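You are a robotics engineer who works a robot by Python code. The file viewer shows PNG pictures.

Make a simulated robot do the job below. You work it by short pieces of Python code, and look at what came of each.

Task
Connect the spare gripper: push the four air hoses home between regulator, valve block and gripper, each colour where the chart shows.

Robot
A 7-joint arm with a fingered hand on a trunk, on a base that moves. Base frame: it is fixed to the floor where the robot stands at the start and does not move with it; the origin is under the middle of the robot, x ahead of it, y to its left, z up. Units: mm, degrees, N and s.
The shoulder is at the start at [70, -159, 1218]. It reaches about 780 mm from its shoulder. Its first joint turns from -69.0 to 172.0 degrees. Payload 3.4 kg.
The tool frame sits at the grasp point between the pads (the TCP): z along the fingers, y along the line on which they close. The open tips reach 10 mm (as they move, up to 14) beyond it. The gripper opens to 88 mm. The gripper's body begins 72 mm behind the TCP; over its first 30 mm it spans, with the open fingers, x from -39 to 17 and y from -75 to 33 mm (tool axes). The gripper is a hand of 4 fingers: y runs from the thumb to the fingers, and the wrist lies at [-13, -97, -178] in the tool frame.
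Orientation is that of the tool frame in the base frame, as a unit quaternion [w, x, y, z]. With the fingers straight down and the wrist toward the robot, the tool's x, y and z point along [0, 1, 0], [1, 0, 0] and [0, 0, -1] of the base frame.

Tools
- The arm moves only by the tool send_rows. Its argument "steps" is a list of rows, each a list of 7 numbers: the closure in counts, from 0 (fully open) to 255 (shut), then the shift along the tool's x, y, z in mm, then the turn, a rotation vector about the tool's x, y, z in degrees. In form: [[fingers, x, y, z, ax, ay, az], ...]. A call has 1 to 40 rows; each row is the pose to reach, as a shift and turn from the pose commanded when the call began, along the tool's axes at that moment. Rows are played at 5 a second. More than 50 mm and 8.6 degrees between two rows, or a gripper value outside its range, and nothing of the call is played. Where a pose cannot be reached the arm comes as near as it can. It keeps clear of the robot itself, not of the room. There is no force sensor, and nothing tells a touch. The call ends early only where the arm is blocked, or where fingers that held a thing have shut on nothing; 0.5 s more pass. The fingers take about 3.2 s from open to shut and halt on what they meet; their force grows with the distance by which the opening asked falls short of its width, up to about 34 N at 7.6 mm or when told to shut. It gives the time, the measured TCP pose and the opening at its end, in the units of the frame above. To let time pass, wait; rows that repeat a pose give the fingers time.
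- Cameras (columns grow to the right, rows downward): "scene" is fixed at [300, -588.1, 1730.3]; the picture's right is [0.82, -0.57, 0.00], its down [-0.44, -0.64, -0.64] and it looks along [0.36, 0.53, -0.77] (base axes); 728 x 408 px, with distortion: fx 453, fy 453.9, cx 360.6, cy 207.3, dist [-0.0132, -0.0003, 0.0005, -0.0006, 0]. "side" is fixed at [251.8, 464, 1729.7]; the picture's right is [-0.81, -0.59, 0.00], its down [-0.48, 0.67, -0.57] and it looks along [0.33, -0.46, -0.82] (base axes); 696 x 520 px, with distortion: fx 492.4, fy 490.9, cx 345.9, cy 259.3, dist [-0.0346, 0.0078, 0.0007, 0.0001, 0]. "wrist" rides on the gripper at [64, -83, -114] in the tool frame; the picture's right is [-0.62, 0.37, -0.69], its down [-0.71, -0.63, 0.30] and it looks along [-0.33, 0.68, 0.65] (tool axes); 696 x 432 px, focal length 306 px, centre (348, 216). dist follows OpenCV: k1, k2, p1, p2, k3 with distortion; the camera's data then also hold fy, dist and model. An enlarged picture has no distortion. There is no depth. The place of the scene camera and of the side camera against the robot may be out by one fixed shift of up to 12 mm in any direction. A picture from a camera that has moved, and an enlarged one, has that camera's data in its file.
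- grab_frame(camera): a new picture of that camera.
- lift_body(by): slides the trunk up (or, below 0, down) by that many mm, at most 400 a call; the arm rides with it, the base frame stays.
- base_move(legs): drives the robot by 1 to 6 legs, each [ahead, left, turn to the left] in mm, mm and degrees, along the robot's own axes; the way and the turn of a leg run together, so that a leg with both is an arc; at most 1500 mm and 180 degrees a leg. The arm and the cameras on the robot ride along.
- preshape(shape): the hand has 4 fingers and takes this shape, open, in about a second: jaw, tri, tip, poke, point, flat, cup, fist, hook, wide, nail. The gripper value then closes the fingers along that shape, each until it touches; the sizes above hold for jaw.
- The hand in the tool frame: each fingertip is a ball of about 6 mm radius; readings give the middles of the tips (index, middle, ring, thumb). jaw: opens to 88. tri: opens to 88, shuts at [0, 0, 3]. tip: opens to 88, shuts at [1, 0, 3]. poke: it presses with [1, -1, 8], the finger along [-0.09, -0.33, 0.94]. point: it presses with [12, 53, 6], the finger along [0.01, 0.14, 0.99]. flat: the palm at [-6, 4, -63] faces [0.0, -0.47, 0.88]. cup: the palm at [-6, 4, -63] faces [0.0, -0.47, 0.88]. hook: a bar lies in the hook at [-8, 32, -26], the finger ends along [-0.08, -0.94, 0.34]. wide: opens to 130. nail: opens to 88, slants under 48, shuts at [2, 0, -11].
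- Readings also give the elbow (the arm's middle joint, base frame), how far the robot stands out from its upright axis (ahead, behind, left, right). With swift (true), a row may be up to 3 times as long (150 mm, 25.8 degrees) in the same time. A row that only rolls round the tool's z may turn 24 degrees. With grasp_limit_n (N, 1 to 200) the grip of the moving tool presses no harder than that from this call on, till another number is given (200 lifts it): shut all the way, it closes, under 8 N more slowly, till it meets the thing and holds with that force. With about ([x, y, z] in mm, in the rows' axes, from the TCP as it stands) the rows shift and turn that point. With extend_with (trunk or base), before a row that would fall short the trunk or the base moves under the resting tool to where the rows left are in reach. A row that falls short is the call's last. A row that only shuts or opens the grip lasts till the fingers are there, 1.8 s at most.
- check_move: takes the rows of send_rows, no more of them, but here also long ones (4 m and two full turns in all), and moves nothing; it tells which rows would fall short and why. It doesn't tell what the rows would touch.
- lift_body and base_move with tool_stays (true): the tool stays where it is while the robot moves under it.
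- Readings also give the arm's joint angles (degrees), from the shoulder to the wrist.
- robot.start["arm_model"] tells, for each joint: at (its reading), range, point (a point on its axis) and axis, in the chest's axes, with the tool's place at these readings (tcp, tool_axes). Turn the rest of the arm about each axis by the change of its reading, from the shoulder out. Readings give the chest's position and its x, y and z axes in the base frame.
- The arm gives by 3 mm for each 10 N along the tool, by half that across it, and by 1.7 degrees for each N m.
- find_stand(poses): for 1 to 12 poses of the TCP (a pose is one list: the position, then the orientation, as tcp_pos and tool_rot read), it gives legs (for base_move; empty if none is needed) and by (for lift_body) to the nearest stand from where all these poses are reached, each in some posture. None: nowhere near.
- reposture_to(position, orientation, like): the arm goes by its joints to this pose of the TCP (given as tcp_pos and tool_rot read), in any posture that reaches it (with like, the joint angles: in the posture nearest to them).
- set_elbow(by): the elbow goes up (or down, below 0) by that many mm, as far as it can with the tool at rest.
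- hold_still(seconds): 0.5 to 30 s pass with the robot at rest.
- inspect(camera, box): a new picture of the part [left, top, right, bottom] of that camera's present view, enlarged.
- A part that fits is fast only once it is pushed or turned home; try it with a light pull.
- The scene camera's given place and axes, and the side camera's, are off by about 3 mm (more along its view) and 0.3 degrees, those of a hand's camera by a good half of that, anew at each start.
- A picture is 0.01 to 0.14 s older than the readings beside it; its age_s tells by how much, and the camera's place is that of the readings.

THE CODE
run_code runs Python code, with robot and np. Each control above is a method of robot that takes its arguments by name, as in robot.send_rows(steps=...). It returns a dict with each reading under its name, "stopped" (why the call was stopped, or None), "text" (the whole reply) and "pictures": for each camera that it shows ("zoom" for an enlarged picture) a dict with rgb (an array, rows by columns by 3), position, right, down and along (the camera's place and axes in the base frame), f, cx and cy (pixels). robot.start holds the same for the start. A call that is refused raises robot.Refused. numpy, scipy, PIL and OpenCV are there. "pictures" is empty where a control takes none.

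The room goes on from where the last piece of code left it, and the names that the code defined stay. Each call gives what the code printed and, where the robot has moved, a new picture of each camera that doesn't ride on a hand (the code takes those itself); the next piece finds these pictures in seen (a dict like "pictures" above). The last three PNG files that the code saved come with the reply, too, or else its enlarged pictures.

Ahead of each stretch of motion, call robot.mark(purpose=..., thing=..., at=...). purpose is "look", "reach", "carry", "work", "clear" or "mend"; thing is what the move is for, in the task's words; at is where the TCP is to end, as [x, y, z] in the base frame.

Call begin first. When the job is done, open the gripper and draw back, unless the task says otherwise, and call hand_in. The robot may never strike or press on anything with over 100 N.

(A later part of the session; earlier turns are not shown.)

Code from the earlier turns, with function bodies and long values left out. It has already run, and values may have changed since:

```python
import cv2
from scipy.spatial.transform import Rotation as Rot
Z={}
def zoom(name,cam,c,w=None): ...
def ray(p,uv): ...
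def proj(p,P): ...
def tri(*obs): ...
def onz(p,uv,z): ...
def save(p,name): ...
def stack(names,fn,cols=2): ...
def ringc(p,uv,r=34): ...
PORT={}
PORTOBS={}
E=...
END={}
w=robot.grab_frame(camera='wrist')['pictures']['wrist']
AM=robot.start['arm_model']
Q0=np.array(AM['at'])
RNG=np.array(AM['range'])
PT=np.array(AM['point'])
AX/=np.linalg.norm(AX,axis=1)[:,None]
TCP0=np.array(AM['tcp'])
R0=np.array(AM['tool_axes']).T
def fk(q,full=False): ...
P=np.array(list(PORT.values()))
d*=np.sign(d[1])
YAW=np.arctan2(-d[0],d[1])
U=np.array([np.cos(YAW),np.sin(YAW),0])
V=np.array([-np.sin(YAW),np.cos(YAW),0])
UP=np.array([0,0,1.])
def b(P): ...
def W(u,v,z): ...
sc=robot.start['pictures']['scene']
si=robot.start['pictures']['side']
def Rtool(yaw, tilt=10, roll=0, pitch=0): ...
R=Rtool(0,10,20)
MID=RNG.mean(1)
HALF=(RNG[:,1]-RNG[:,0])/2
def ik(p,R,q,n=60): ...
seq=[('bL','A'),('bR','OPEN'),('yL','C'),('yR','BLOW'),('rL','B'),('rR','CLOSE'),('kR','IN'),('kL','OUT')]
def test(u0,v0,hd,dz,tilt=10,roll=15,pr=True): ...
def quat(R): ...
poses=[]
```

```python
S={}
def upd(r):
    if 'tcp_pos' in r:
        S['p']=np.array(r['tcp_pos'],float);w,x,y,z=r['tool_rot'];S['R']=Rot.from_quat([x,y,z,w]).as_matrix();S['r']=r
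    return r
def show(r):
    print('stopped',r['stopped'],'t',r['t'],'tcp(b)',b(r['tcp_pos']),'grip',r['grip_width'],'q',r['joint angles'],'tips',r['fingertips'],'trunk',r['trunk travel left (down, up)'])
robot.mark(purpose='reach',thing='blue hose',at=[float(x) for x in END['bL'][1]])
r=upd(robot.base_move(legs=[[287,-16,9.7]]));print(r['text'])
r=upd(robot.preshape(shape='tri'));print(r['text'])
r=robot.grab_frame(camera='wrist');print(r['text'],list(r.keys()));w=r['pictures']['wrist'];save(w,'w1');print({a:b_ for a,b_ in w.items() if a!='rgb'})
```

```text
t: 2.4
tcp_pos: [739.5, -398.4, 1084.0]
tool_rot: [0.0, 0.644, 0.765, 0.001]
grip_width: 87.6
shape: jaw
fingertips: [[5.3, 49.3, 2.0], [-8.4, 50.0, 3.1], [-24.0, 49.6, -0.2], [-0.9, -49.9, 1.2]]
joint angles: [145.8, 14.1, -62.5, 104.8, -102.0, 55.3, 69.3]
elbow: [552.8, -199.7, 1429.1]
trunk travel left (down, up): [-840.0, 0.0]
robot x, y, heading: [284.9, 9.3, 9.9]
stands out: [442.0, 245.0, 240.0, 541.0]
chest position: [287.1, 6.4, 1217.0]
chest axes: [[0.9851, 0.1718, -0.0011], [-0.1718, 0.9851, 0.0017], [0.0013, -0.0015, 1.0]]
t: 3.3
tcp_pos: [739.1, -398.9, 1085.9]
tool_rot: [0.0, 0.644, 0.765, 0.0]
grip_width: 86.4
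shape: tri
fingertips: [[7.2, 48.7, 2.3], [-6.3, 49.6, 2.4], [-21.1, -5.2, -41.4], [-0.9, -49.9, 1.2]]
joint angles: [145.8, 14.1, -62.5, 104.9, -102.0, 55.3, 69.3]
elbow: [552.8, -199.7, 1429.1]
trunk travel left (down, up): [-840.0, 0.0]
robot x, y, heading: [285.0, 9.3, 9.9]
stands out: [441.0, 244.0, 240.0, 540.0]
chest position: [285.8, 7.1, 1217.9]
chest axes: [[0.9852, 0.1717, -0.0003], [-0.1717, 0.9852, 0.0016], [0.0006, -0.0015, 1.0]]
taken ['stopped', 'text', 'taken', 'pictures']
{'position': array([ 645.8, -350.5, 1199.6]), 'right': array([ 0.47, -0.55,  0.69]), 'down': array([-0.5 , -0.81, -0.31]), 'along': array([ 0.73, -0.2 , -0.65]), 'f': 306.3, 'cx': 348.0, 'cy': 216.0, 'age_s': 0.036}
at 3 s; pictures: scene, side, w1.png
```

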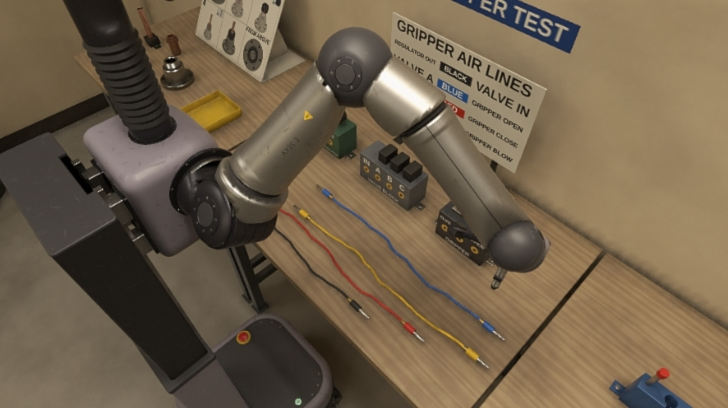

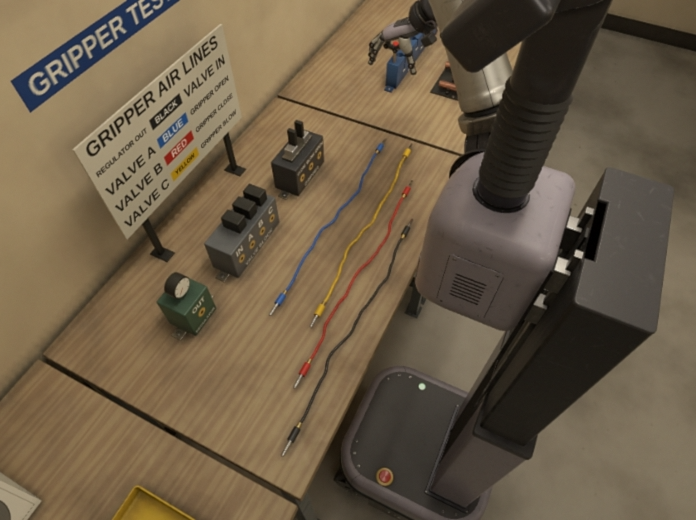

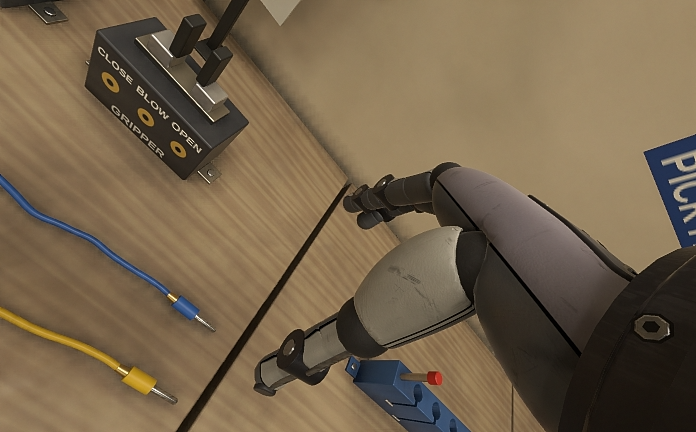

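```python
DIM={'scene':(728,408),'side':(696,520),'wrist':(696,432)}
def cam(c): return robot.grab_frame(camera=c)['pictures'][c]
def zat(c,P,full=None,w=None):
    full=full or cam(c);uv=proj(full,P)
    if (np.array(P)-full['position'])@full['along']<10 or not(0<uv[0]<DIM[c][0] and 0<uv[1]<DIM[c][1]):return None
    return zoom('tmp',c,uv,w)
def colmask(rgb,col):
    s=cv2.GaussianBlur(rgb,(0,0),0.8).astype(float);r,g,bl=s[...,0],s[...,1],s[...,2]
    if col=='y':return ((r-bl)/(r+bl+20)>0.40)&(g>0.6*r)&(r>60)
    if col=='r':return (r-g)/(r+g+20)>0.25
    if col=='b':return (bl-r)/(bl+r+20)>0.03
    if col=='k':return (r<75)&((r-bl)<22)
def ring(z,P,thr=0.36):
    th=np.linspace(0,2*np.pi,60,endpoint=False)
    circ=proj(z,P+10.5*(np.outer(np.cos(th),V)+np.outer(np.sin(th),UP)))
    e0=cv2.fitEllipse(circ.astype(np.float32));bias=np.array(e0[0])-proj(z,P)
    s=cv2.GaussianBlur(z['rgb'],(0,0),0.8).astype(float)
    m=(((s[...,0]-s[...,2])/(s[...,0]+s[...,2]+20)>thr)&(s[...,0]>60)&(s[...,1]>0.55*s[...,0])).astype(np.uint8)
    cs,_=cv2.findContours(m,cv2.RETR_LIST,cv2.CHAIN_APPROX_NONE);best=None
    for c in cs:
        if len(c)<25:continue
        e=cv2.fitEllipse(c)
        if abs(e[1][1]/e0[1][1]-1)>0.13 or abs(e[1][0]/e0[1][0]-1)>0.3:continue
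        q=(c[:,0]-np.array(e[0]))@Rot.from_euler('z',e[2],degrees=True).as_matrix()[:2,:2]/(np.array(e[1])/2)
        if np.std(np.linalg.norm(q,axis=1))>0.045:continue
        dd=np.linalg.norm(np.array(e[0])-e0[0])
        if dd<e0[1][1]*0.9 and (best is None or dd<best[0]):best=(dd,np.array(e[0])-bias)
    return None if best is None else best[1]
def cylpts(c,a,r,l0,l1,n=40):
    a=a/np.linalg.norm(a);e1=np.cross(a,UP);e1/=np.linalg.norm(e1);e2=np.cross(a,e1)
    th=np.linspace(0,2*np.pi,n,endpoint=False);C=r*(np.outer(np.cos(th),e1)+np.outer(np.sin(th),e2))
    return np.vstack([c+a*l0+C,c+a*l1+C])
def sleeve(z,c,a,col):
    h=cv2.convexHull(proj(z,cylpts(c,a,7,-13,13)).astype(np.float32));M=cv2.moments(h);c0=np.array([M['m10'],M['m01']])/M['m00'];bias=c0-proj(z,c)
    ppm=z['f']/((c-z['position'])@z['along']);k=int(ppm*10)|1
    m=colmask(z['rgb'],col).astype(np.uint8);m=cv2.morphologyEx(m,cv2.MORPH_CLOSE,np.ones((3,3)))
    m=cv2.morphologyEx(m,cv2.MORPH_OPEN,cv2.getStructuringElement(cv2.MORPH_ELLIPSE,(k,k)))
    n,l,st,ce=cv2.connectedComponentsWithStats(m)
    ok=[i for i in range(1,n) if 0.8<st[i,4]/M['m00']<1.15 and np.linalg.norm(ce[i]-c0)<ppm*22]
    if not ok:return None
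    i=min(ok,key=lambda i:np.linalg.norm(ce[i]-c0));return ce[i]-bias
OBS=[] # (cam, stop id, camdata, point name, uv)
PTS={k:v.copy() for k,v in PORT.items()};PTS.update({k:v[1].copy() for k,v in END.items()})
DIRS={k:(v[0]-v[1])/np.linalg.norm(v[0]-v[1]) for k,v in END.items()}
def meta(z):return {k:v for k,v in z.items() if k!='rgb'}
def cor(z,c,stop=None):return z
def observe(c,stop,names):
    full=cam(c);out=[]
    for n in names:
        z=zat(c,PTS[n],full)
        if z is None:continue
        zc=cor(z,c)
        uv=ring(zc,PTS[n]) if n in PORT else sleeve(zc,PTS[n],DIRS[n],n[0])
        if uv is None:continue
        OBS.append((c,stop,meta(z),n,uv));ppm=z['f']/((PTS[n]-z['position'])@z['along']);out.append(f"{n}:{np.round((uv-proj(zc,PTS[n]))/ppm,1)}")
    print(c,stop,' '.join(out))
for c in('scene','side','wrist'):observe(c,0,list(PTS))
z,uv=PORTOBS['OUT'][0];OBS.append(('scene',0,meta(z),'OUT',ring(z,PORT['OUT'])))
for n in('kL','rL'):
    uv=sleeve(Z['sc_L1'],PTS[n],DIRS[n],n[0]);print(n,uv)
    if uv is not None:OBS.append(('scene',0,meta(Z['sc_L1']),n,uv))
CMD={'p':np.array([739.3,-398.65,1085.]),'R':S['R'].copy(),'g':0}
def row(p,R,g):
    return [float(g)]+[float(x) for x in CMD['R'].T@(p-CMD['p'])]+[float(x) for x in Rot.from_matrix(CMD['R'].T@R).as_rotvec(degrees=True)]
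print(robot.check_move(steps=[row(PTS['bL']+100*UP,Rtool(90),0),row(PTS['bL'],Rtool(90),0),row(PTS['A']-60*U,Rtool(0,10,20),0),row(PTS['A']-15*U,Rtool(0,10,20),0),row(PTS['bR']+80*UP,Rtool(-90),0),row(PTS['bR'],Rtool(-90),0),row(PTS['OPEN']-15*U,Rtool(0,10,20),0)])['text'])
zoom('h1','side',(405,45));save(Z['h1'],'h1')
```

```text
scene 0 IN:[ 1.6 -1.6] A:[ 1.4 -1.8] B:[ 1.4 -1.6] C:[ 1.3 -1.5] OPEN:[ 0.9 -1. ] yL:[ 0.3 -2.1] rR:[-1.  -1.3] yR:[-0.8 -1.1] bR:[ 0.1 -0.7]
side 0 OUT:[2.2 1.9] IN:[1.9 1.8] A:[1.9 1.7] B:[1.7 1.5] C:[1.7 1.5] CLOSE:[1.4 1.3] BLOW:[1.2 1.1] OPEN:[1.2 1.1] rL:[ 2.3 -0.1] yL:[ 2.3 -0.7] bL:[2.7 0.1]
wrist 0 CLOSE:[-1.   4.2] BLOW:[-0.3  4.6] OPEN:[0.3 5. ] yR:[0.4 9.8] bR:[1.6 8.6]
kL None
rL None
would fall short: row 1, 5, 6, 7 (row 1: the arm would meet the robot's body; short by 109.0 mm and 2.0 degrees; another posture of the arm reaches the last pose; with extend_with the robot looks for a place from which the rows are in reach)
fingertips at the last pose, as now bent (base frame): [[851.0, -293.0, 843.0], [837.0, -295.0, 840.0], [809.0, -262.0, 898.0], [828.0, -202.0, 877.0]]
at 3 s; pictures: scene, side, h1.png
```

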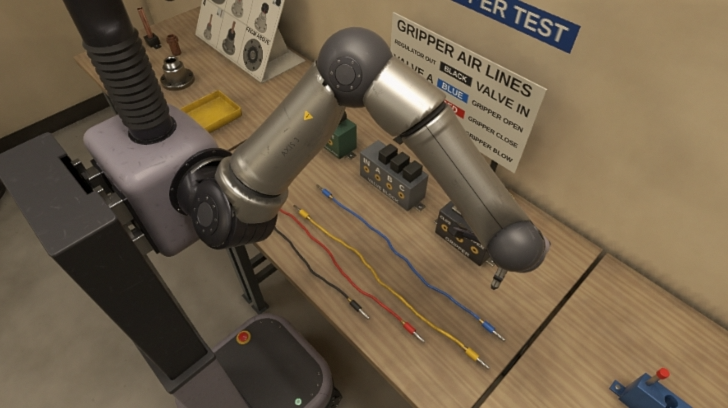

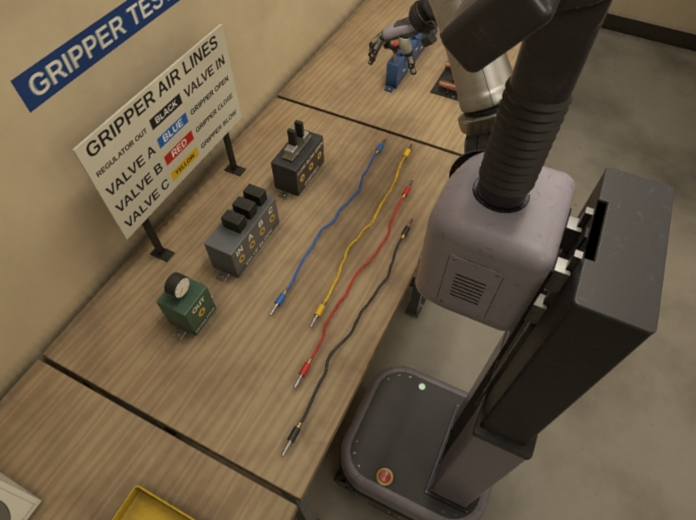

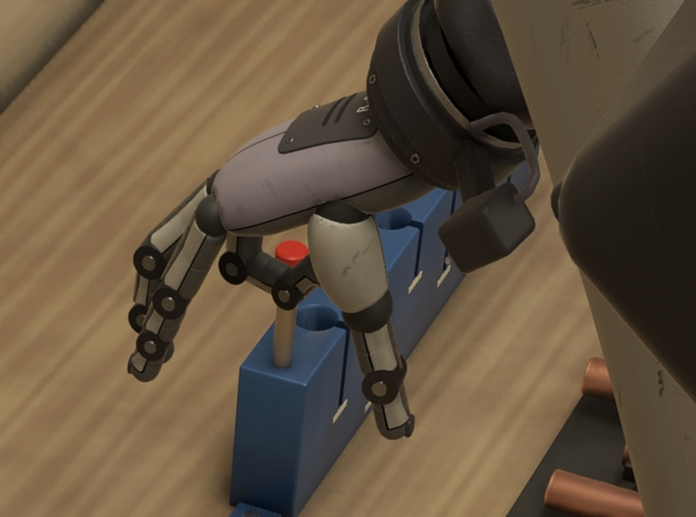

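```python
def chest():
    r=S['r'];return np.array(r['chest position']),np.array(r['chest axes']).T
def ikw(p,R,q):
    c,Rc=chest();return ik(Rc.T@(p-c),Rc.T@R,q)
p=PTS['bL']+90*UP-15*U;R=Rtool(90)
q=ikw(p,R,[89,14,45,114,23,63,-43]);print(q)
robot.mark(purpose='reach',thing='blue hose',at=[float(x) for x in p])
r=upd(robot.reposture_to(position=[float(x) for x in p],orientation=quat(R),like=[float(x) for x in q[0]]));print(r['text'])
CMD.update(p=p,R=R);print(p,quat(R))
observe('wrist',1,list(PTS));save(cam('wrist'),'w1')
observe('scene',1,['OUT','CLOSE','BLOW','bL','kR'])
```

```text
(array([103.14,  19.86,  50.33, 128.39,  34.97,  66.18, -46.75]), np.float64(2.3437142008433856e-13), np.float64(0.0), array([ 337.17, -231.16,   44.58]))
t: 6.6
tcp_pos: [659.3, 118.3, 915.9]
tool_rot: [-0.066, 0.644, 0.76, 0.058]
grip_width: 86.7
shape: tri
fingertips: [[8.0, 48.4, 3.1], [-6.3, 49.6, 2.4], [-20.7, -6.1, -47.2], [-0.9, -49.9, 1.2]]
joint angles: [102.4, 20.5, 51.3, 128.8, 34.9, 67.3, -47.4]
elbow: [657.3, -165.6, 1258.8]
trunk travel left (down, up): [-840.0, 0.0]
robot x, y, heading: [284.9, 9.3, 9.9]
stands out: [451.0, 245.0, 240.0, 306.0]
chest position: [287.1, 8.1, 1216.2]
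chest axes: [[0.9851, 0.1718, -0.0006], [-0.1718, 0.9851, 0.0002], [0.0006, -0.0001, 1.0]]
[659.51 117.47 916.33] [-0.06663210007346693, 0.6421499345867933, 0.7616083888825549, 0.05618083956025805]
wrist 1 OUT:[0.9 3.4] bL:[2.3 6.5]
scene 1 CLOSE:[ 1.2 -1.1] BLOW:[ 0.9 -1.1]
at 7 s; pictures: scene, side, w1.png
```

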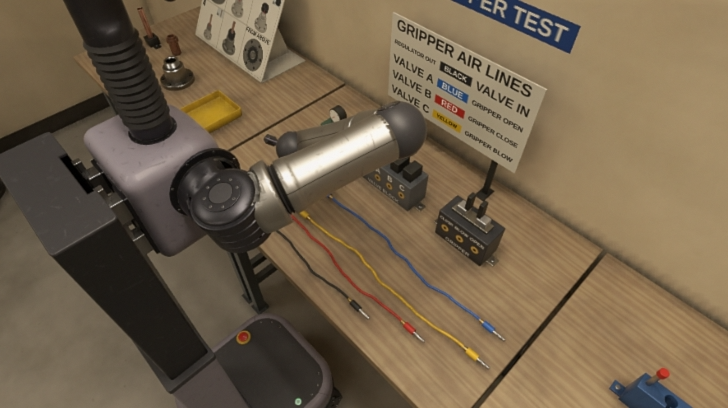

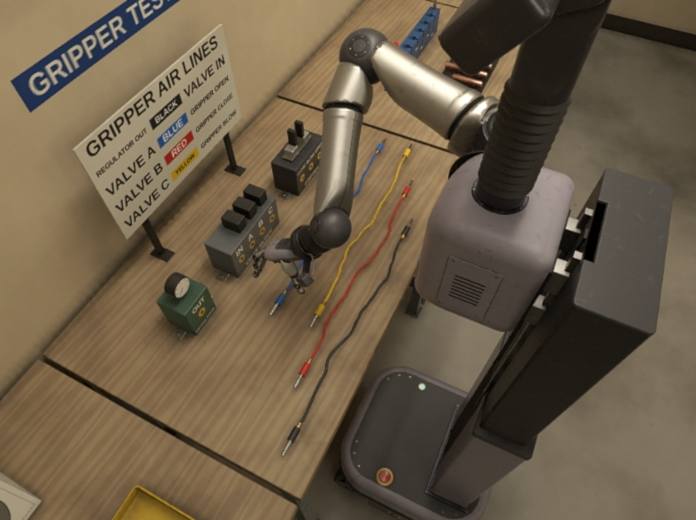

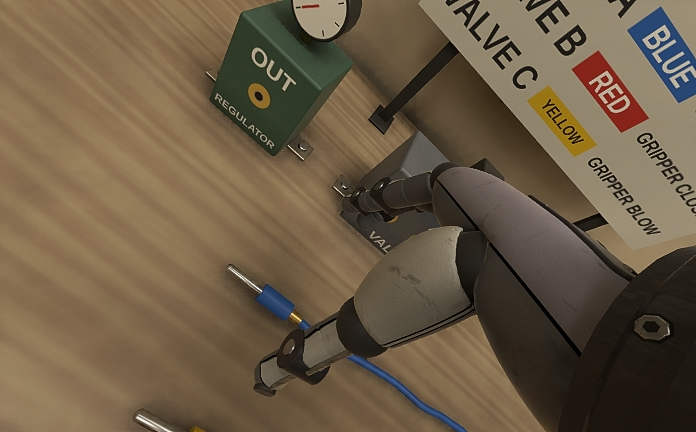

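```python
zoom('a','wrist',(240,275));zoom('b','wrist',(160,405));zoom('c','wrist',(300,148));zoom('d','wrist',(380,120))
stack(['a','b','c','d'],'wz')
for k in('bL','yL','rL','kL','bR','yR','rR','kR'):
    for j,c in enumerate(('scene','side')):
        z=Z[E[k][j][0]]
        if not any(o[0]==c and o[3]==k for o in OBS):OBS.append((c,0,meta(z),k,np.array(E[k][j][2],float)-0.5))
        OBS.append((c,0,meta(z),k+'t',np.array(E[k][j][1],float)-0.5))
    PTS[k+'t']=END[k][0].copy()
```

```text
at 7 s; pictures: wz.png
```

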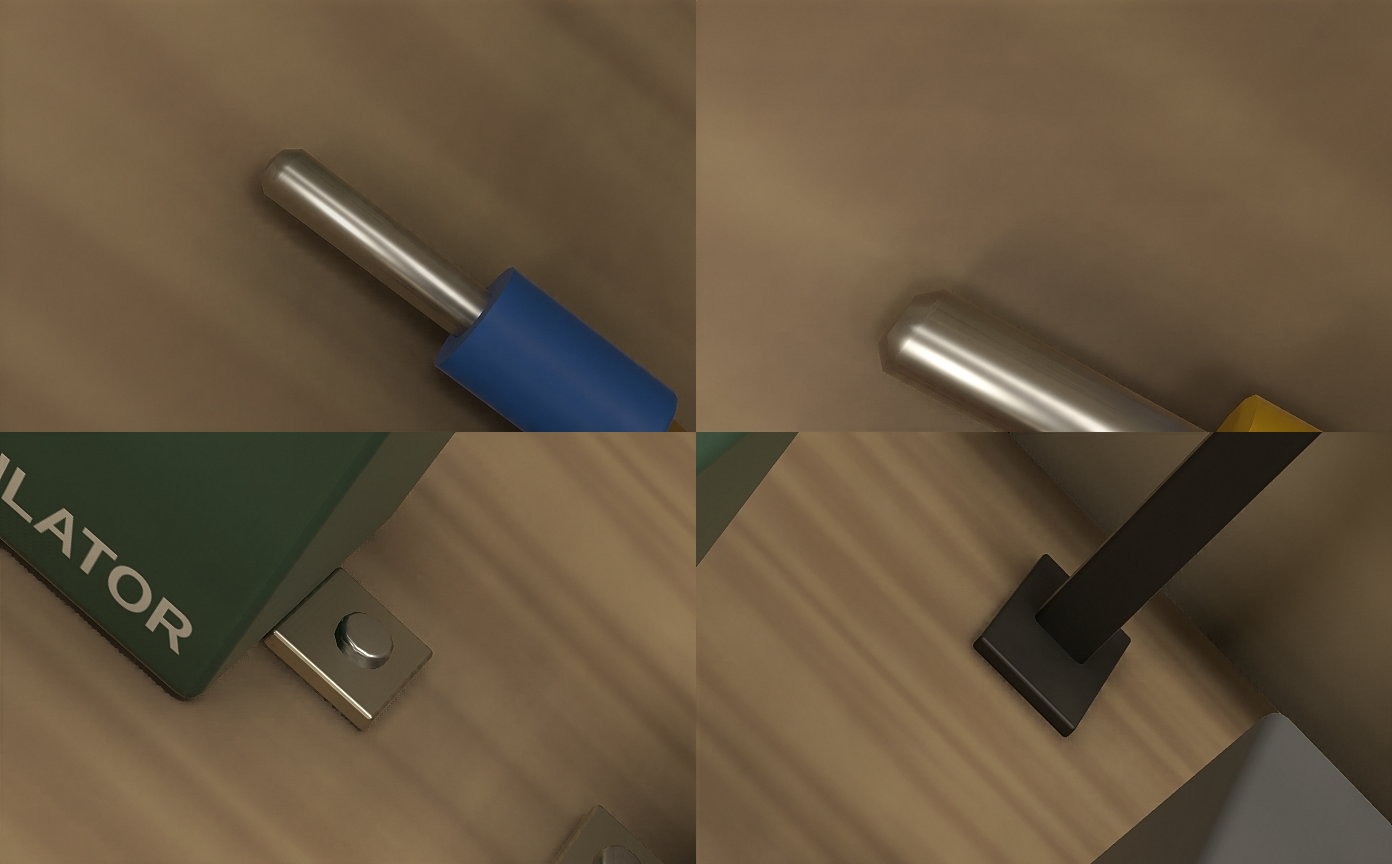

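```python
from scipy.optimize import least_squares
OBS.append(('wrist',1,meta(Z['a']),'bLt',np.array([291,177.])));OBS.append(('wrist',1,meta(Z['b']),'yLt',np.array([234,341.])))
CAL={'scene':np.zeros(6),'side':np.zeros(6),'wrist':np.zeros(6)};STOP={}
def applyc(z,c,d,s=None):
    Rm=np.array([z['right'],z['down'],z['along']]).T;p=np.array(z['position'],float)
    if c=='wrist':
        p=p+Rm@d[:3];Rm=Rm@cv2.Rodrigues(np.radians(d[3:]))[0]
        if s is not None:p=p+s[:3];Rm=cv2.Rodrigues(np.radians(s[3:]))[0]@Rm
    else:p=p+d[:3];Rm=Rm@cv2.Rodrigues(np.radians(d[3:]))[0]
    o=dict(z);o.update(position=p,right=Rm[:,0],down=Rm[:,1],along=Rm[:,2]);return o
def cor(z,c,stop=None):return applyc(z,c,CAL[c],STOP.get(stop))
def BA(pr=True):
    global YAW,U,V
    names=sorted({o[3] for o in OBS});stops=sorted({o[1] for o in OBS if o[0]=='wrist'})
    def unpack(x):
        cal={'scene':x[0:6]+np.r_[x[18:21],0,0,0],'side':x[6:12]+np.r_[x[18:21],0,0,0],'wrist':x[12:18]}
        st={s:x[21+6*i:27+6*i] for i,s in enumerate(stops)};k=21+6*len(stops)
        return cal,st,{n:PTS[n]+x[k+3*i:k+3*i+3] for i,n in enumerate(names)}
    def res(x):
        cal,st,P=unpack(x);r=[]
        for c,s,z,n,uv in OBS:
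            zc=applyc(z,c,cal[c],st.get(s));ppm=z['f']/((P[n]-z['position'])@z['along'])
            r+=list((proj(zc,P[n])-uv)/ppm/(0.15 if n in PORT else 0.5))
        r+=list(x[0:3]/3)+list(x[3:6]/.25)+list(x[6:9]/3)+list(x[9:12]/.25)+list(x[12:15]/1.6)+list(x[15:18]/.15)+list(x[18:21]/6)
        for s in st.values():r+=list(s[:3]/0.7)+list(s[3:]/0.12)
        zs=np.array([P[n][2] for n in PORT]);r+=list((zs-zs.mean())/0.1)
        zs=np.array([P[n][2] for n in END]);r+=list((zs-zs.mean())/0.3)
        return np.array(r)
    sol=least_squares(res,np.zeros(21+6*len(stops)+3*len(names)),loss='soft_l1',f_scale=2)
    cal,st,P=unpack(sol.x);CAL.update(cal);STOP.update(st);PTS.update(P)
    cov=np.linalg.pinv(sol.jac.T@sol.jac);sd=np.sqrt(np.diag(cov));k=21+6*len(stops)
    PP=np.array([PTS[n] for n in PORT]);d=np.linalg.svd(PP-PP.mean(0))[2][0];d*=np.sign(d[1])
    print('cost',sol.cost,len(sol.fun)-len(sol.x),'row yaw',np.degrees(np.arctan2(-d[0],d[1])));print(cal,'sd wrist',sd[12:18])
    if pr:
        print(st)
        for i,n in enumerate(names):
            if not n.endswith('t'):print(n,b(PTS[n]),sd[k+3*i:k+3*i+3])
BA()
for k in END:
    d=PTS[k+'t']-PTS[k];DIRS[k]=d/np.linalg.norm(d);print(k,b(d))
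```

```text
cost 14.889001868369096 58 row yaw 9.547115314603655
{'scene': array([-0.44, -1.97,  5.13, -0.35, -0.11, -0.18]), 'side': array([-2.42, -0.98,  7.7 ,  0.07,  0.2 ,  0.03]), 'wrist': array([ 0.01,  0.05,  0.14, -0.06,  0.05,  0.13])} sd wrist [1.54 1.55 1.57 0.14 0.14 0.12]
{0: array([ 0.1 ,  0.25,  0.14,  0.05, -0.04, -0.  ]), 1: array([-0.09, -0.23, -0.2 , -0.03,  0.03, -0.08])}
A [791.5  -78.31 865.97] [1.88 1.8  1.96]
B [ 791.42 -120.43  865.95] [1.89 1.8  1.96]
BLOW [ 790.69 -349.49  865.98] [1.96 1.88 1.96]
C [ 791.27 -162.46  865.94] [1.9  1.8  1.96]
CLOSE [ 790.86 -305.58  865.95] [1.94 1.86 1.96]
IN [791.66 -36.36 865.94] [1.88 1.8  1.96]
OPEN [ 790.47 -393.42  865.97] [1.99 1.9  1.97]
OUT [792.12 110.85 866.01] [1.9  1.86 1.97]
bL [678.94  -1.6  829.79] [1.86 1.82 2.04]
bR [ 678.24 -523.53  829.72] [2.04 2.06 2.05]
kL [514.49 232.7  829.58] [1.92 1.99 2.06]
kR [ 509.43 -290.75  829.62] [1.88 1.92 2.06]
rL [556.51 113.51 829.76] [1.87 1.9  2.05]
rR [ 555.27 -407.92  829.76] [1.93 1.98 2.05]
yL [590.8  -14.29 830.02] [1.86 1.87 2.06]
yR [ 605.66 -535.67  829.79] [1.99 2.08 2.05]
kL [ 0.72 41.08 -2.04]
rL [ 0.59 41.65 -2.37]
yL [-0.01 40.82 -2.52]
bL [ 1.07 41.03 -2.07]
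kR [ -0.56 -41.23  -2.63]
rR [  0.31 -41.49  -1.76]
yR [  1.44 -41.25  -0.79]
bR [  0.2  -41.01  -1.2 ]
at 7 s; pictures: none, as the robot has not moved
```

```python
YAW=np.radians(9.55);U=np.array([np.cos(YAW),np.sin(YAW),0]);V=np.array([-np.sin(YAW),np.cos(YAW),0])
def poly(im,uv,col,closed=True):
    cv2.polylines(im,[np.round(np.array(uv).reshape(-1,1,2)*16).astype(np.int32)],closed,col,1,cv2.LINE_AA,4)
def ball(im,z,c,r,col=(0,255,0)):
    d=c-z['position'];d/=np.linalg.norm(d);e1=np.cross(d,[0.3,0.2,1]);e1/=np.linalg.norm(e1);e2=np.cross(d,e1);th=np.linspace(0,2*np.pi,40)
    poly(im,proj(z,c+r*(np.outer(np.cos(th),e1)+np.outer(np.sin(th),e2))),col)
PL=dict(rs=7,hs=13,rp=3,lt=43)
def drawplug(im,z,c,a,col=(0,255,0)):
    for r,l0,l1 in((PL['rs'],-PL['hs'],PL['hs']),(PL['rp'],PL['hs'],PL['lt']-PL['rp'])):
        poly(im,cv2.convexHull(proj(z,cylpts(c,a,r,l0,l1)).astype(np.float32)),col)
    ball(im,z,c+a*(PL['lt']-PL['rp']),PL['rp'],col)
def T(pt):return S['p']+S['R']@np.array(pt,float)
tips=[T(t) for t in S['r']['fingertips']]
ims=[]
for c,P in(('wrist',tips[3]),('wrist',tips[0]),('wrist',PTS['bL']+14*V),('side',S['p']-20*UP)):
    z=cor(zat(c,P),c);im=z['rgb'].copy()
    for t in tips:ball(im,z,t,6)
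    drawplug(im,z,PTS['bL'],DIRS['bL']);ims.append(im)
stack(ims,'ov')
w=cam('wrist');print(S['R'].T@(w['position']-S['p']),[np.round(S['R'].T@w[k],4).tolist() for k in('right','down','along')])
```

```text
[  63.05  -82.85 -114.7 ] [[-0.619, 0.3693, -0.6932], [-0.7158, -0.6286, 0.3044], [-0.3232, 0.6845, 0.6534]]
at 7 s; pictures: ov.png
```

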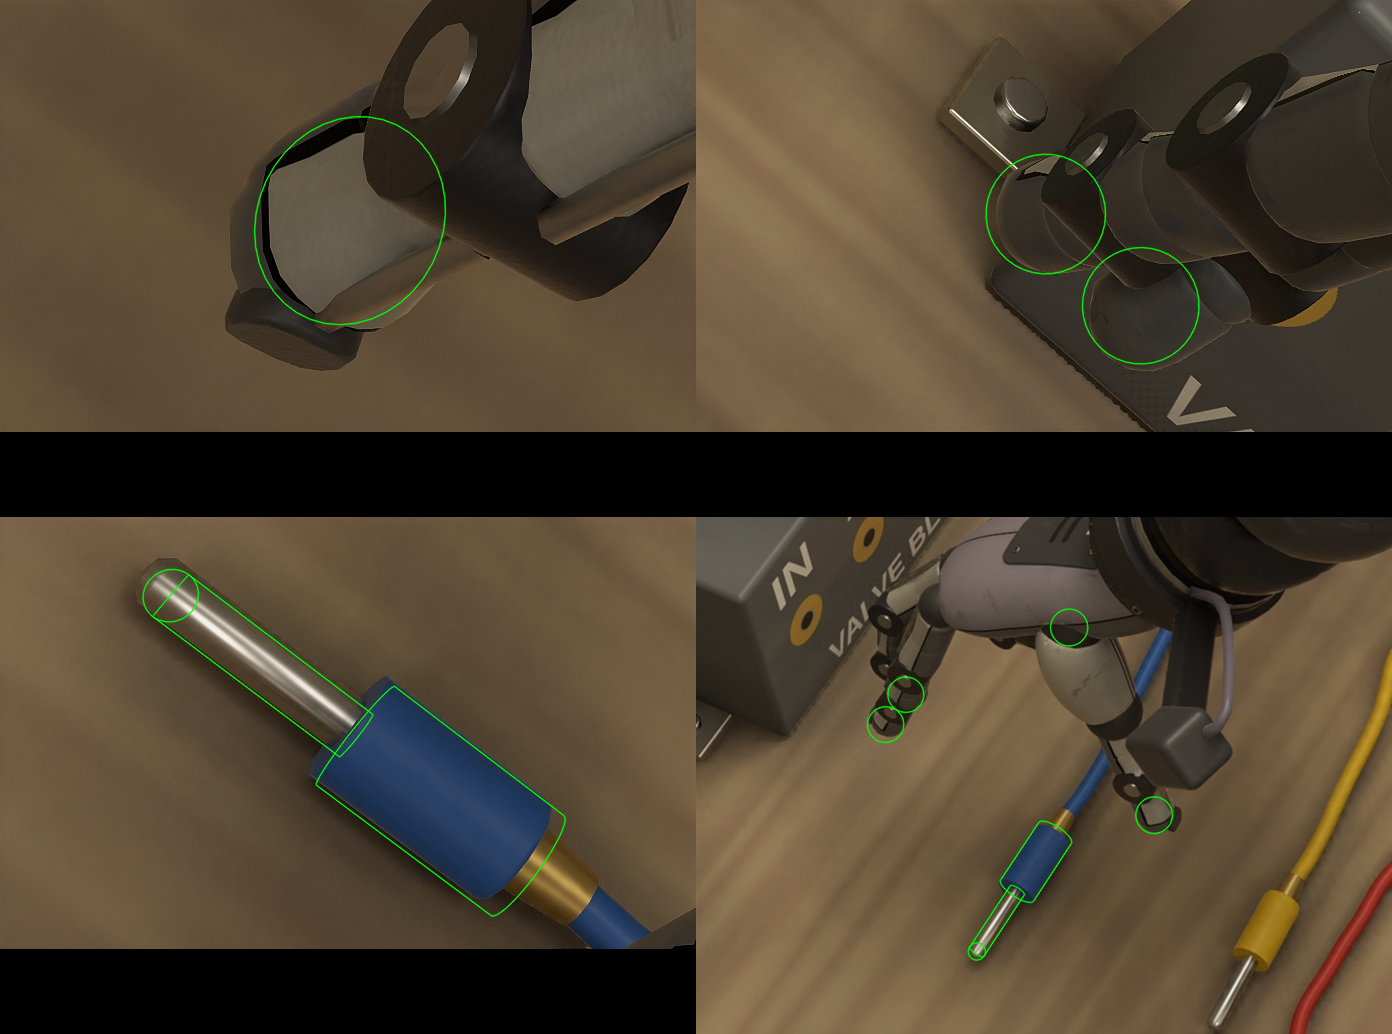

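```python
OBS[:]=[o for o in OBS if not(o[0]=='wrist' and o[1]==1 and o[3] in('bL','OUT'))]
observe('wrist',1,['bL','OUT'])
BA(False);print(b(PTS['bL']),b(PTS['bLt']-PTS['bL']),b(PTS['A']))
from scipy.interpolate import PchipInterpolator
def plan(wps,step=35,ang=7.5,nmin=2,ease=True):
    # wps: list of (p,R,g); smooth path through them from the commanded pose
    Ps=[CMD['p']]+[np.array(w[0],float) for w in wps];Rs=[CMD['R']]+[w[1] for w in wps];Gs=[CMD['g']]+[w[2] for w in wps]
    rv=[Rot.from_matrix(Rs[i].T@Rs[i+1]).as_rotvec(degrees=True) for i in range(len(wps))]
    L=np.r_[0,np.cumsum([max(np.linalg.norm(Ps[i+1]-Ps[i])/step,np.linalg.norm(rv[i])/ang,abs(Gs[i+1]-Gs[i])/17,1.0 if len(wps)>1 else 1e-3) for i in range(len(wps))])]
    fp=PchipInterpolator(L,np.array(Ps));n=max(nmin,int(np.ceil(L[-1]))+(1 if ease else 0))
    while True:
        wv=np.ones(n)
        if ease and n>2:wv[0]=wv[-1]=0.5
        s=np.cumsum(wv)/wv.sum()*L[-1];out=[]
        for t in s:
            i=min(np.searchsorted(L,t-1e-9)-1,len(wps)-1);f=(t-L[i])/(L[i+1]-L[i])
            out.append((fp(t),Rs[i]@Rot.from_rotvec(rv[i]*f,degrees=True).as_matrix(),Gs[i]+(Gs[i+1]-Gs[i])*f))
        al=[(CMD['p'],CMD['R'],0)]+out
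        if all(np.linalg.norm(al[i+1][0]-al[i][0])<48 and Rot.from_matrix(al[i][1].T@al[i+1][1]).magnitude()<np.radians(8.4) for i in range(n)):return out
        n+=1
def rows(path):return [row(p,R,round(g)) for p,R,g in path]
def chk(wps,**k):
    rs=rows(plan(wps,**k));t=robot.check_move(steps=rs)['text'].split('\n')[0];print(len(rs),'rows:',t);return t
NSTOP=[1]
def go(wps,kw={},**k):
    path=plan(wps,**k);r=upd(robot.send_rows(steps=rows(path),**kw));NSTOP[0]+=1
    CMD.update(p=np.array(path[-1][0]),R=path[-1][1],g=round(path[-1][2]))
    show(r);print('  rows',len(path),'err',b(S['p']-CMD['p']),b(Rot.from_matrix(S['R']@CMD['R'].T).as_rotvec(degrees=True)))
    if r['stopped'] or np.linalg.norm(S['p']-CMD['p'])>8:print(r['text'])
    return r
def grip(g,n=1,**kw):
    r=upd(robot.send_rows(steps=[[g,0,0,0,0,0,0]]*n,**kw));CMD['g']=g;NSTOP[0]+=1;show(r);print('  err',b(S['p']-CMD['p']));return r
def mark(pu,th,p):robot.mark(purpose=pu,thing=th,at=[float(x) for x in p])
R=Rtool(89,8);pg=PTS['bL']-3*V+3*UP
wps=[(pg+18*UP,R,160)]
t=chk(wps)
if 'fall short' not in t or 'none' in t:
    mark('reach','blue hose',pg);go(wps)
    observe('wrist',NSTOP[0],['bL','OUT','IN']);save(cam('wrist'),'w1')
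```

```text
wrist 1 bL:[-0.6 -1. ] OUT:[-0.3 -0.7]
cost 15.007371840218504 58 row yaw 9.5465929774594
{'scene': array([-0.44, -1.96,  5.14, -0.35, -0.11, -0.18]), 'side': array([-2.43, -0.96,  7.7 ,  0.07,  0.2 ,  0.03]), 'wrist': array([ 0.  ,  0.04,  0.13, -0.06,  0.05,  0.13])} sd wrist [1.54 1.55 1.57 0.14 0.14 0.12]
[678.96   0.54 829.77] [ 0.93 41.01 -2.06] [791.76 -75.84 865.96]
11 rows: every row is in reach
stopped None t 10.1 tcp(b) [679.15  -2.21 850.8 ] grip 30.4 q [94.0, 16.6, 45.9, 119.7, 27.7, 65.7, -44.4] tips [[7.0, 21.7, 3.7], [-7.4, 22.8, 4.0], [-20.6, -5.6, -45.6], [-1.1, -22.3, 3.4]] trunk [-840.0, 0.0]
  rows 11 err [0.18 0.25 0.03] [ 0.13  0.04 -0.01]
wrist 2 bL:[-1.6 -1.2]
at 10 s; pictures: scene, side, w1.png
```

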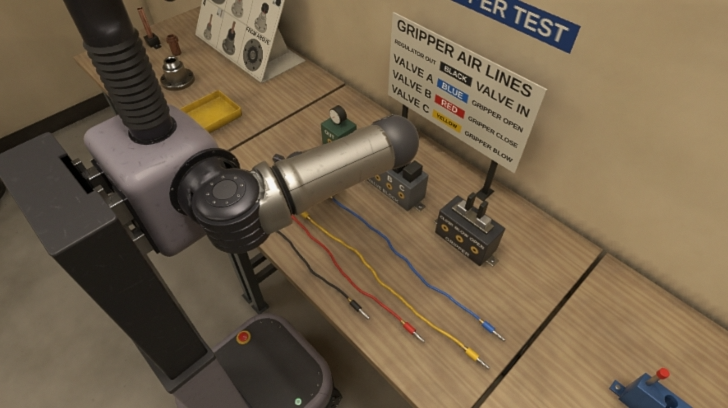

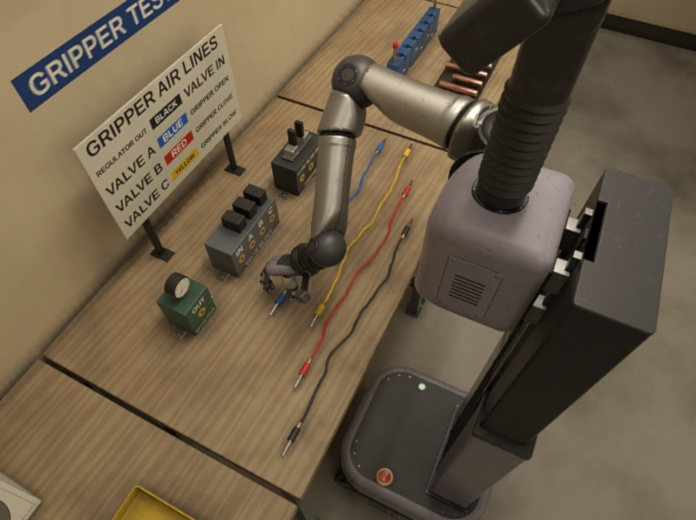

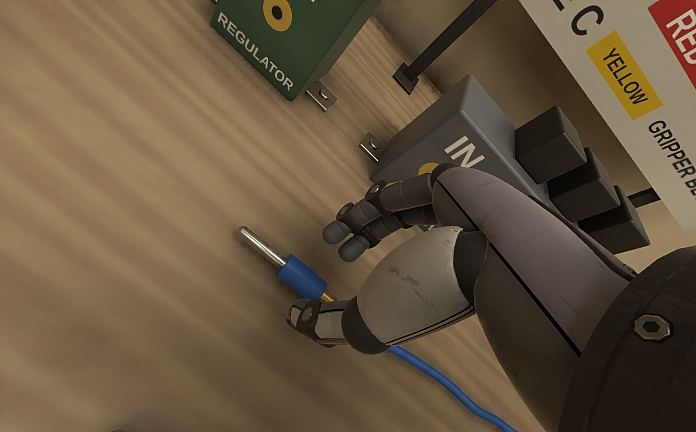

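```python
BA(False);print(STOP,b(PTS['bL']),b(PTS['bLt']-PTS['bL']),b(PTS['A']))
tips=[T(t) for t in S['r']['fingertips']]
ims=[]
for c,P,w_ in(('wrist',PTS['bL']+5*V,170),('side',S['p']-10*UP,80)):
    z=cor(zat(c,P,w=w_),c);im=z['rgb'].copy()
    for t in tips:ball(im,z,t,6)
    drawplug(im,z,PTS['bL'],DIRS['bL']);ims.append(im)
stack(ims,'ov')
w=cam('wrist');print(S['R'].T@(w['position']-S['p']),CMD['R'].T@(w['position']-CMD['p']),[np.round(S['R'].T@w[k],4).tolist() for k in('right','down','along')])
```

```text
cost 16.163896575952368 60 row yaw 9.541018309464585
{'scene': array([-1.07, -1.93,  5.75, -0.35, -0.09, -0.18]), 'side': array([-3.07,  0.13,  8.27,  0.07,  0.19,  0.04]), 'wrist': array([ 0.04,  0.06,  0.25, -0.05,  0.03,  0.15])} sd wrist [1.54 1.55 1.57 0.14 0.14 0.12]
{0: array([ 0.12,  0.31,  0.13,  0.06, -0.04, -0.  ]), 1: array([-0.12,  0.26, -0.33,  0.02,  0.04, -0.05]), 2: array([ 0.02, -0.59,  0.13, -0.04, -0.01, -0.02])} [679.28   1.39 829.2 ] [ 0.9  40.92 -1.99] [792.17 -75.22 865.53]
[  64.63  -82.81 -114.24] [  64.64  -82.53 -114.45] [[-0.6215, 0.368, -0.6918], [-0.7133, -0.631, 0.3051], [-0.3242, 0.683, 0.6545]]
at 10 s; pictures: ov.png
```

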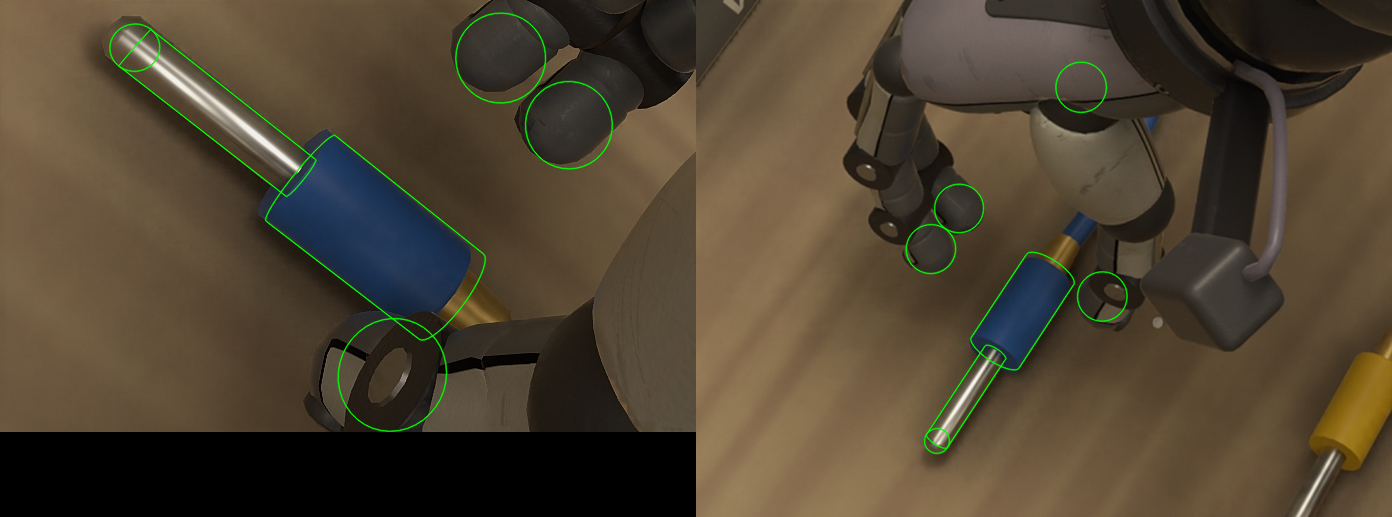

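```python
pg=W(679.3,-0.6,833.0)
mark('reach','blue hose',pg)
go([(pg,R,178)],step=10)
grip(255)
def view(P,extra=None,ws=170,cams=('wrist','side','scene'),fn='ov',tipsd=False):
    ims=[]
    for c in cams:
        z=zat(c,P,w=ws if c=='wrist' else 80)
        if z is None:continue
        Z[c]=z;z=cor(z,c);im=z['rgb'].copy()
        if tipsd:
            for t in S['r']['fingertips']:ball(im,z,T(t),6)
        if extra:extra(im,z)
        ims.append(im)
    stack(ims,fn)
view(T([12,0,5]),cams=('wrist','side'))
```

```text
stopped None t 11.0 tcp(b) [678.15  -0.31 833.4 ] grip 26.4 q [91.5, 15.3, 44.9, 117.0, 25.6, 65.1, -43.4] tips [[6.9, 19.1, 2.3], [-6.9, 19.3, 3.0], [-20.6, -5.6, -45.6], [-0.2, -20.3, 1.5]] trunk [-840.0, 0.0]
  rows 3 err [-1.15  0.29  0.4 ] [ 0.13  0.04 -0.01]
stopped None t 12.9 tcp(b) [679.07  -0.87 831.7 ] grip 3.1 q [91.4, 15.3, 44.8, 116.9, 25.6, 65.1, -43.3] tips [[6.7, 2.7, 1.6], [-6.7, 3.0, 0.8], [-20.8, -6.2, -51.2], [1.4, 2.6, -1.9]] trunk [-840.0, 0.0]
  err [-0.23 -0.27 -1.3 ]
at 13 s; pictures: scene, side, ov.png
```

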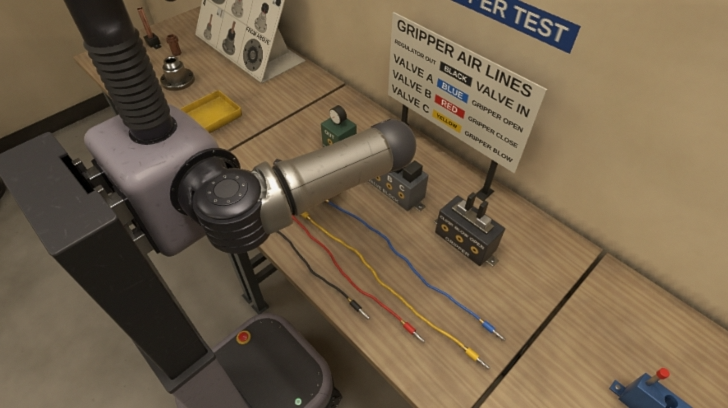

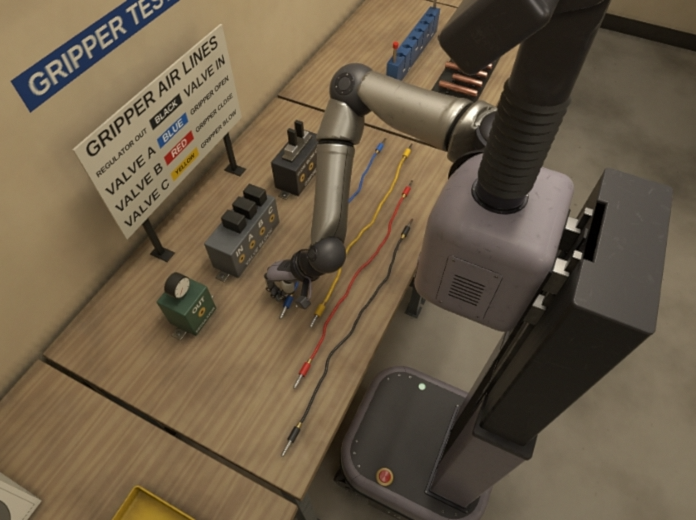

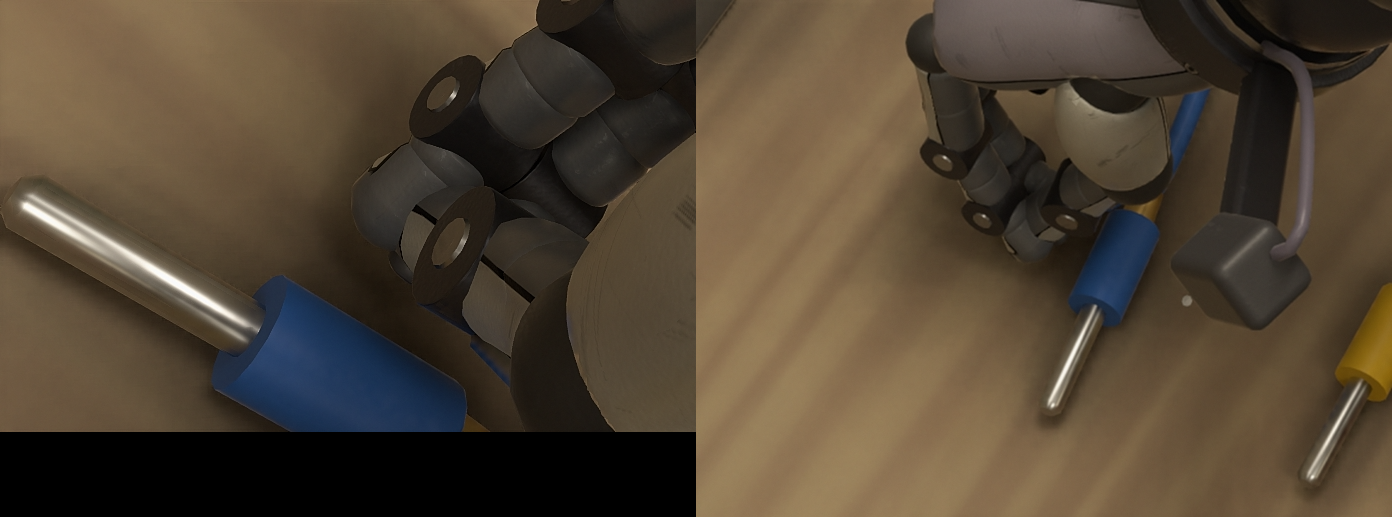

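```python
import glob
print(sorted(glob.glob('*'))[-12:])
def edgefit(zs,c,a,col,free_dims=False,it=6,rng=2.0,prior=None,use_pin=True,hide=None):
    # zs: corrected pictures; fit sleeve centre c and axis a to silhouette edges
    from scipy.ndimage import map_coordinates
    labs=[cv2.GaussianBlur(cv2.cvtColor(z['rgb'],cv2.COLOR_RGB2LAB).astype(np.float32),(0,0),1.0) for z in zs]
    a=a/np.linalg.norm(a);e1=np.cross(UP,a);e1/=np.linalg.norm(e1);e2=np.cross(a,e1);c0=c.copy();a0=a.copy()
    d0=np.array([PL['rs'],PL['hs'],PL['rp'],PL['lt']],float)
    def model(x,z):
        c=c0+x[:3];a=a0+e1*x[3]/57.3+e2*x[4]/57.3;a=a/np.linalg.norm(a);rs,hs,rp,lt=d0+(x[5:9] if free_dims else 0)
        w=z['position']-c;wl=w@a;w=w-wl*a;D=np.linalg.norm(w);w/=D;s=np.cross(a,w);P=[];Tn=[];K=[]
        for r,ls,k in((rs,np.linspace(-hs+1.5,hs-1.5,12),0),(rp,np.linspace(hs+5,lt-4,12),1)):
            for sg in(1,-1):
                n=w*r/D+sg*s*np.sqrt(1-(r/D)**2)
                for l in ls:P.append(c+a*l+r*n);Tn.append(a);K.append(k)
        for l in(hs,-hs):
            ths=np.radians(np.linspace(-70,70,9))
            if wl*np.sign(l)>hs:ths=np.radians(np.r_[np.linspace(-70,70,9),[-110,-125,110,125]]) if abs(wl)/D<0.9 else np.radians([-80,-65,-50,50,65,80,-100,-115,100,115])
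            for t in ths:P.append(c+a*l+rs*(w*np.cos(t)+s*np.sin(t)));Tn.append(-w*np.sin(t)+s*np.cos(t));K.append(2 if(wl*np.sign(l)>hs and abs(t)<1.5) else 0)
        vd=z['position']-(c+a*lt);vd/=np.linalg.norm(vd);f=a-(a@vd)*vd;f/=np.linalg.norm(f)
        for t in np.radians(np.linspace(-60,60,7)):P.append(c+a*(lt-rp)+rp*(f*np.cos(t)+s*np.sin(t)));Tn.append(-f*np.sin(t)+s*np.cos(t));K.append(3)
        return np.array(P),np.array(Tn),np.array(K),c,a
    x=np.zeros(9 if free_dims else 5)
    for k in range(it):
        M=[];rr=max(rng*0.62**k,0.45)
        for z,lab in zip(zs,labs):
            P,Tn,K,c,a=model(x,z);uv=proj(z,P);t=proj(z,P+0.1*Tn)-uv;t/=np.linalg.norm(t,axis=1)[:,None];n=np.c_[-t[:,1],t[:,0]]
            ppm=z['f']/((c-z['position'])@z['along']);ss=np.arange(-rr*ppm-1,rr*ppm+1.01,0.25)
            pr=0
            for o in(-0.5,-.25,0,.25,0.5):
                q=uv[:,None]+ss[None,:,None]*n[:,None]+o*ppm*t[:,None]
                pr=pr+np.stack([map_coordinates(lab[...,ch],[q[...,1],q[...,0]],order=1,mode='nearest') for ch in range(3)],-1)/5
            from scipy.ndimage import gaussian_filter1d
            g=gaussian_filter1d(pr,2,axis=1,order=1)*4
            wt=np.where((K==0)[:,None]&(col!='k'),[0.3,1,1],[1,2,2])[:,None,:];g=np.linalg.norm(g*wt,axis=-1)
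            j=(g*np.exp(-0.5*(ss/(rr*ppm*1.3))**2)).argmax(1);gm=g[np.arange(len(j)),j];H,Wd=lab.shape[:2]
            ok=(j>1)&(j<len(ss)-2)&(gm>np.where(K==0,2.5,1.2))&(uv[:,0]>3)&(uv[:,1]>3)&(uv[:,0]<Wd-4)&(uv[:,1]<H-4)
            if not use_pin:ok&=(K!=1)&(K!=3)
            M.append((ok,uv+ss[j][:,None]*n,n,np.array([1,0.7,0.5,0.35])[K]))
        def res(x):
            r=[]
            for z,(ok,q,n,wk) in zip(zs,M):r+=list((((proj(z,model(x,z)[0])-q)*n).sum(1)*wk)[ok])
            r+=list(x[:3]/5)+list(x[3:5]/10)
            if prior is not None:r+=list(prior(*model(x,zs[0])[3:]))
            return np.array(r)
        sol=least_squares(res,x,loss='soft_l1' if k<2 else 'cauchy',f_scale=0.7);x=sol.x
    c,a=model(x,zs[0])[3:]
    print('  fit n',[int(m[0].sum()) for m in M],'med px',np.median(np.abs(sol.fun)).round(2),'dims',(d0+x[5:9]) if free_dims else '')
    return c,a
def ang(a):a=b(a);return np.round([np.degrees(np.arctan2(a[1],a[0])),np.degrees(np.arcsin(a[2]/np.linalg.norm(a)))],1)
PL.update(hs=12.5)
for k in('yR','bR','rR','yL','rL'):
    zs=[cor(Z[E[k][0][0]],'scene'),cor(Z[E[k][1][0]],'side')]
    c,a=edgefit(zs,PTS[k],DIRS[k],k[0],True);print(k,b(c),ang(a))
```

```text
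['h1.png', 'hand0.png', 'now.json', 'ov.png', 'pics', 'printed.txt', 'sc_ends.png', 'si_ends.png', 'w0.png', 'w1.png', 'wz.png']
  fit n [77, 74] med px 0.14 dims [ 6.9  12.82  1.29 41.54]
yR [ 607.77 -534.22  828.37] [-88.   -0.4]
  fit n [77, 74] med px 0.16 dims [ 6.85 12.78  1.33 41.53]
bR [ 680.54 -521.5   828.31] [-90.6   1.1]
Traceback (most recent call last):
  File "code17", line 55, in <module>
    c,a=edgefit(zs,PTS[k],DIRS[k],k[0],True);print(k,b(c),ang(a))
        ~~~~~~~^^^^^^^^^^^^^^^^^^^^^^^^^^^^^
  File "code17", line 47, in edgefit
    sol=least_squares(res,x,loss='soft_l1' if k<2 else 'cauchy',f_scale=0.7);x=sol.x
  File "code17", line 43, in res
    for z,(ok,q,n,wk) in zip(zs,M):r+=list((((proj(z,model(x,z)[0])-q)*n).sum(1)*wk)[ok])
                                              ~~~~~~~~~~~~~~~~~~~~~^~
ValueError: operands could not be broadcast together with shapes (77,2) (74,2)
at 13 s; pictures: none, as the robot has not moved
```

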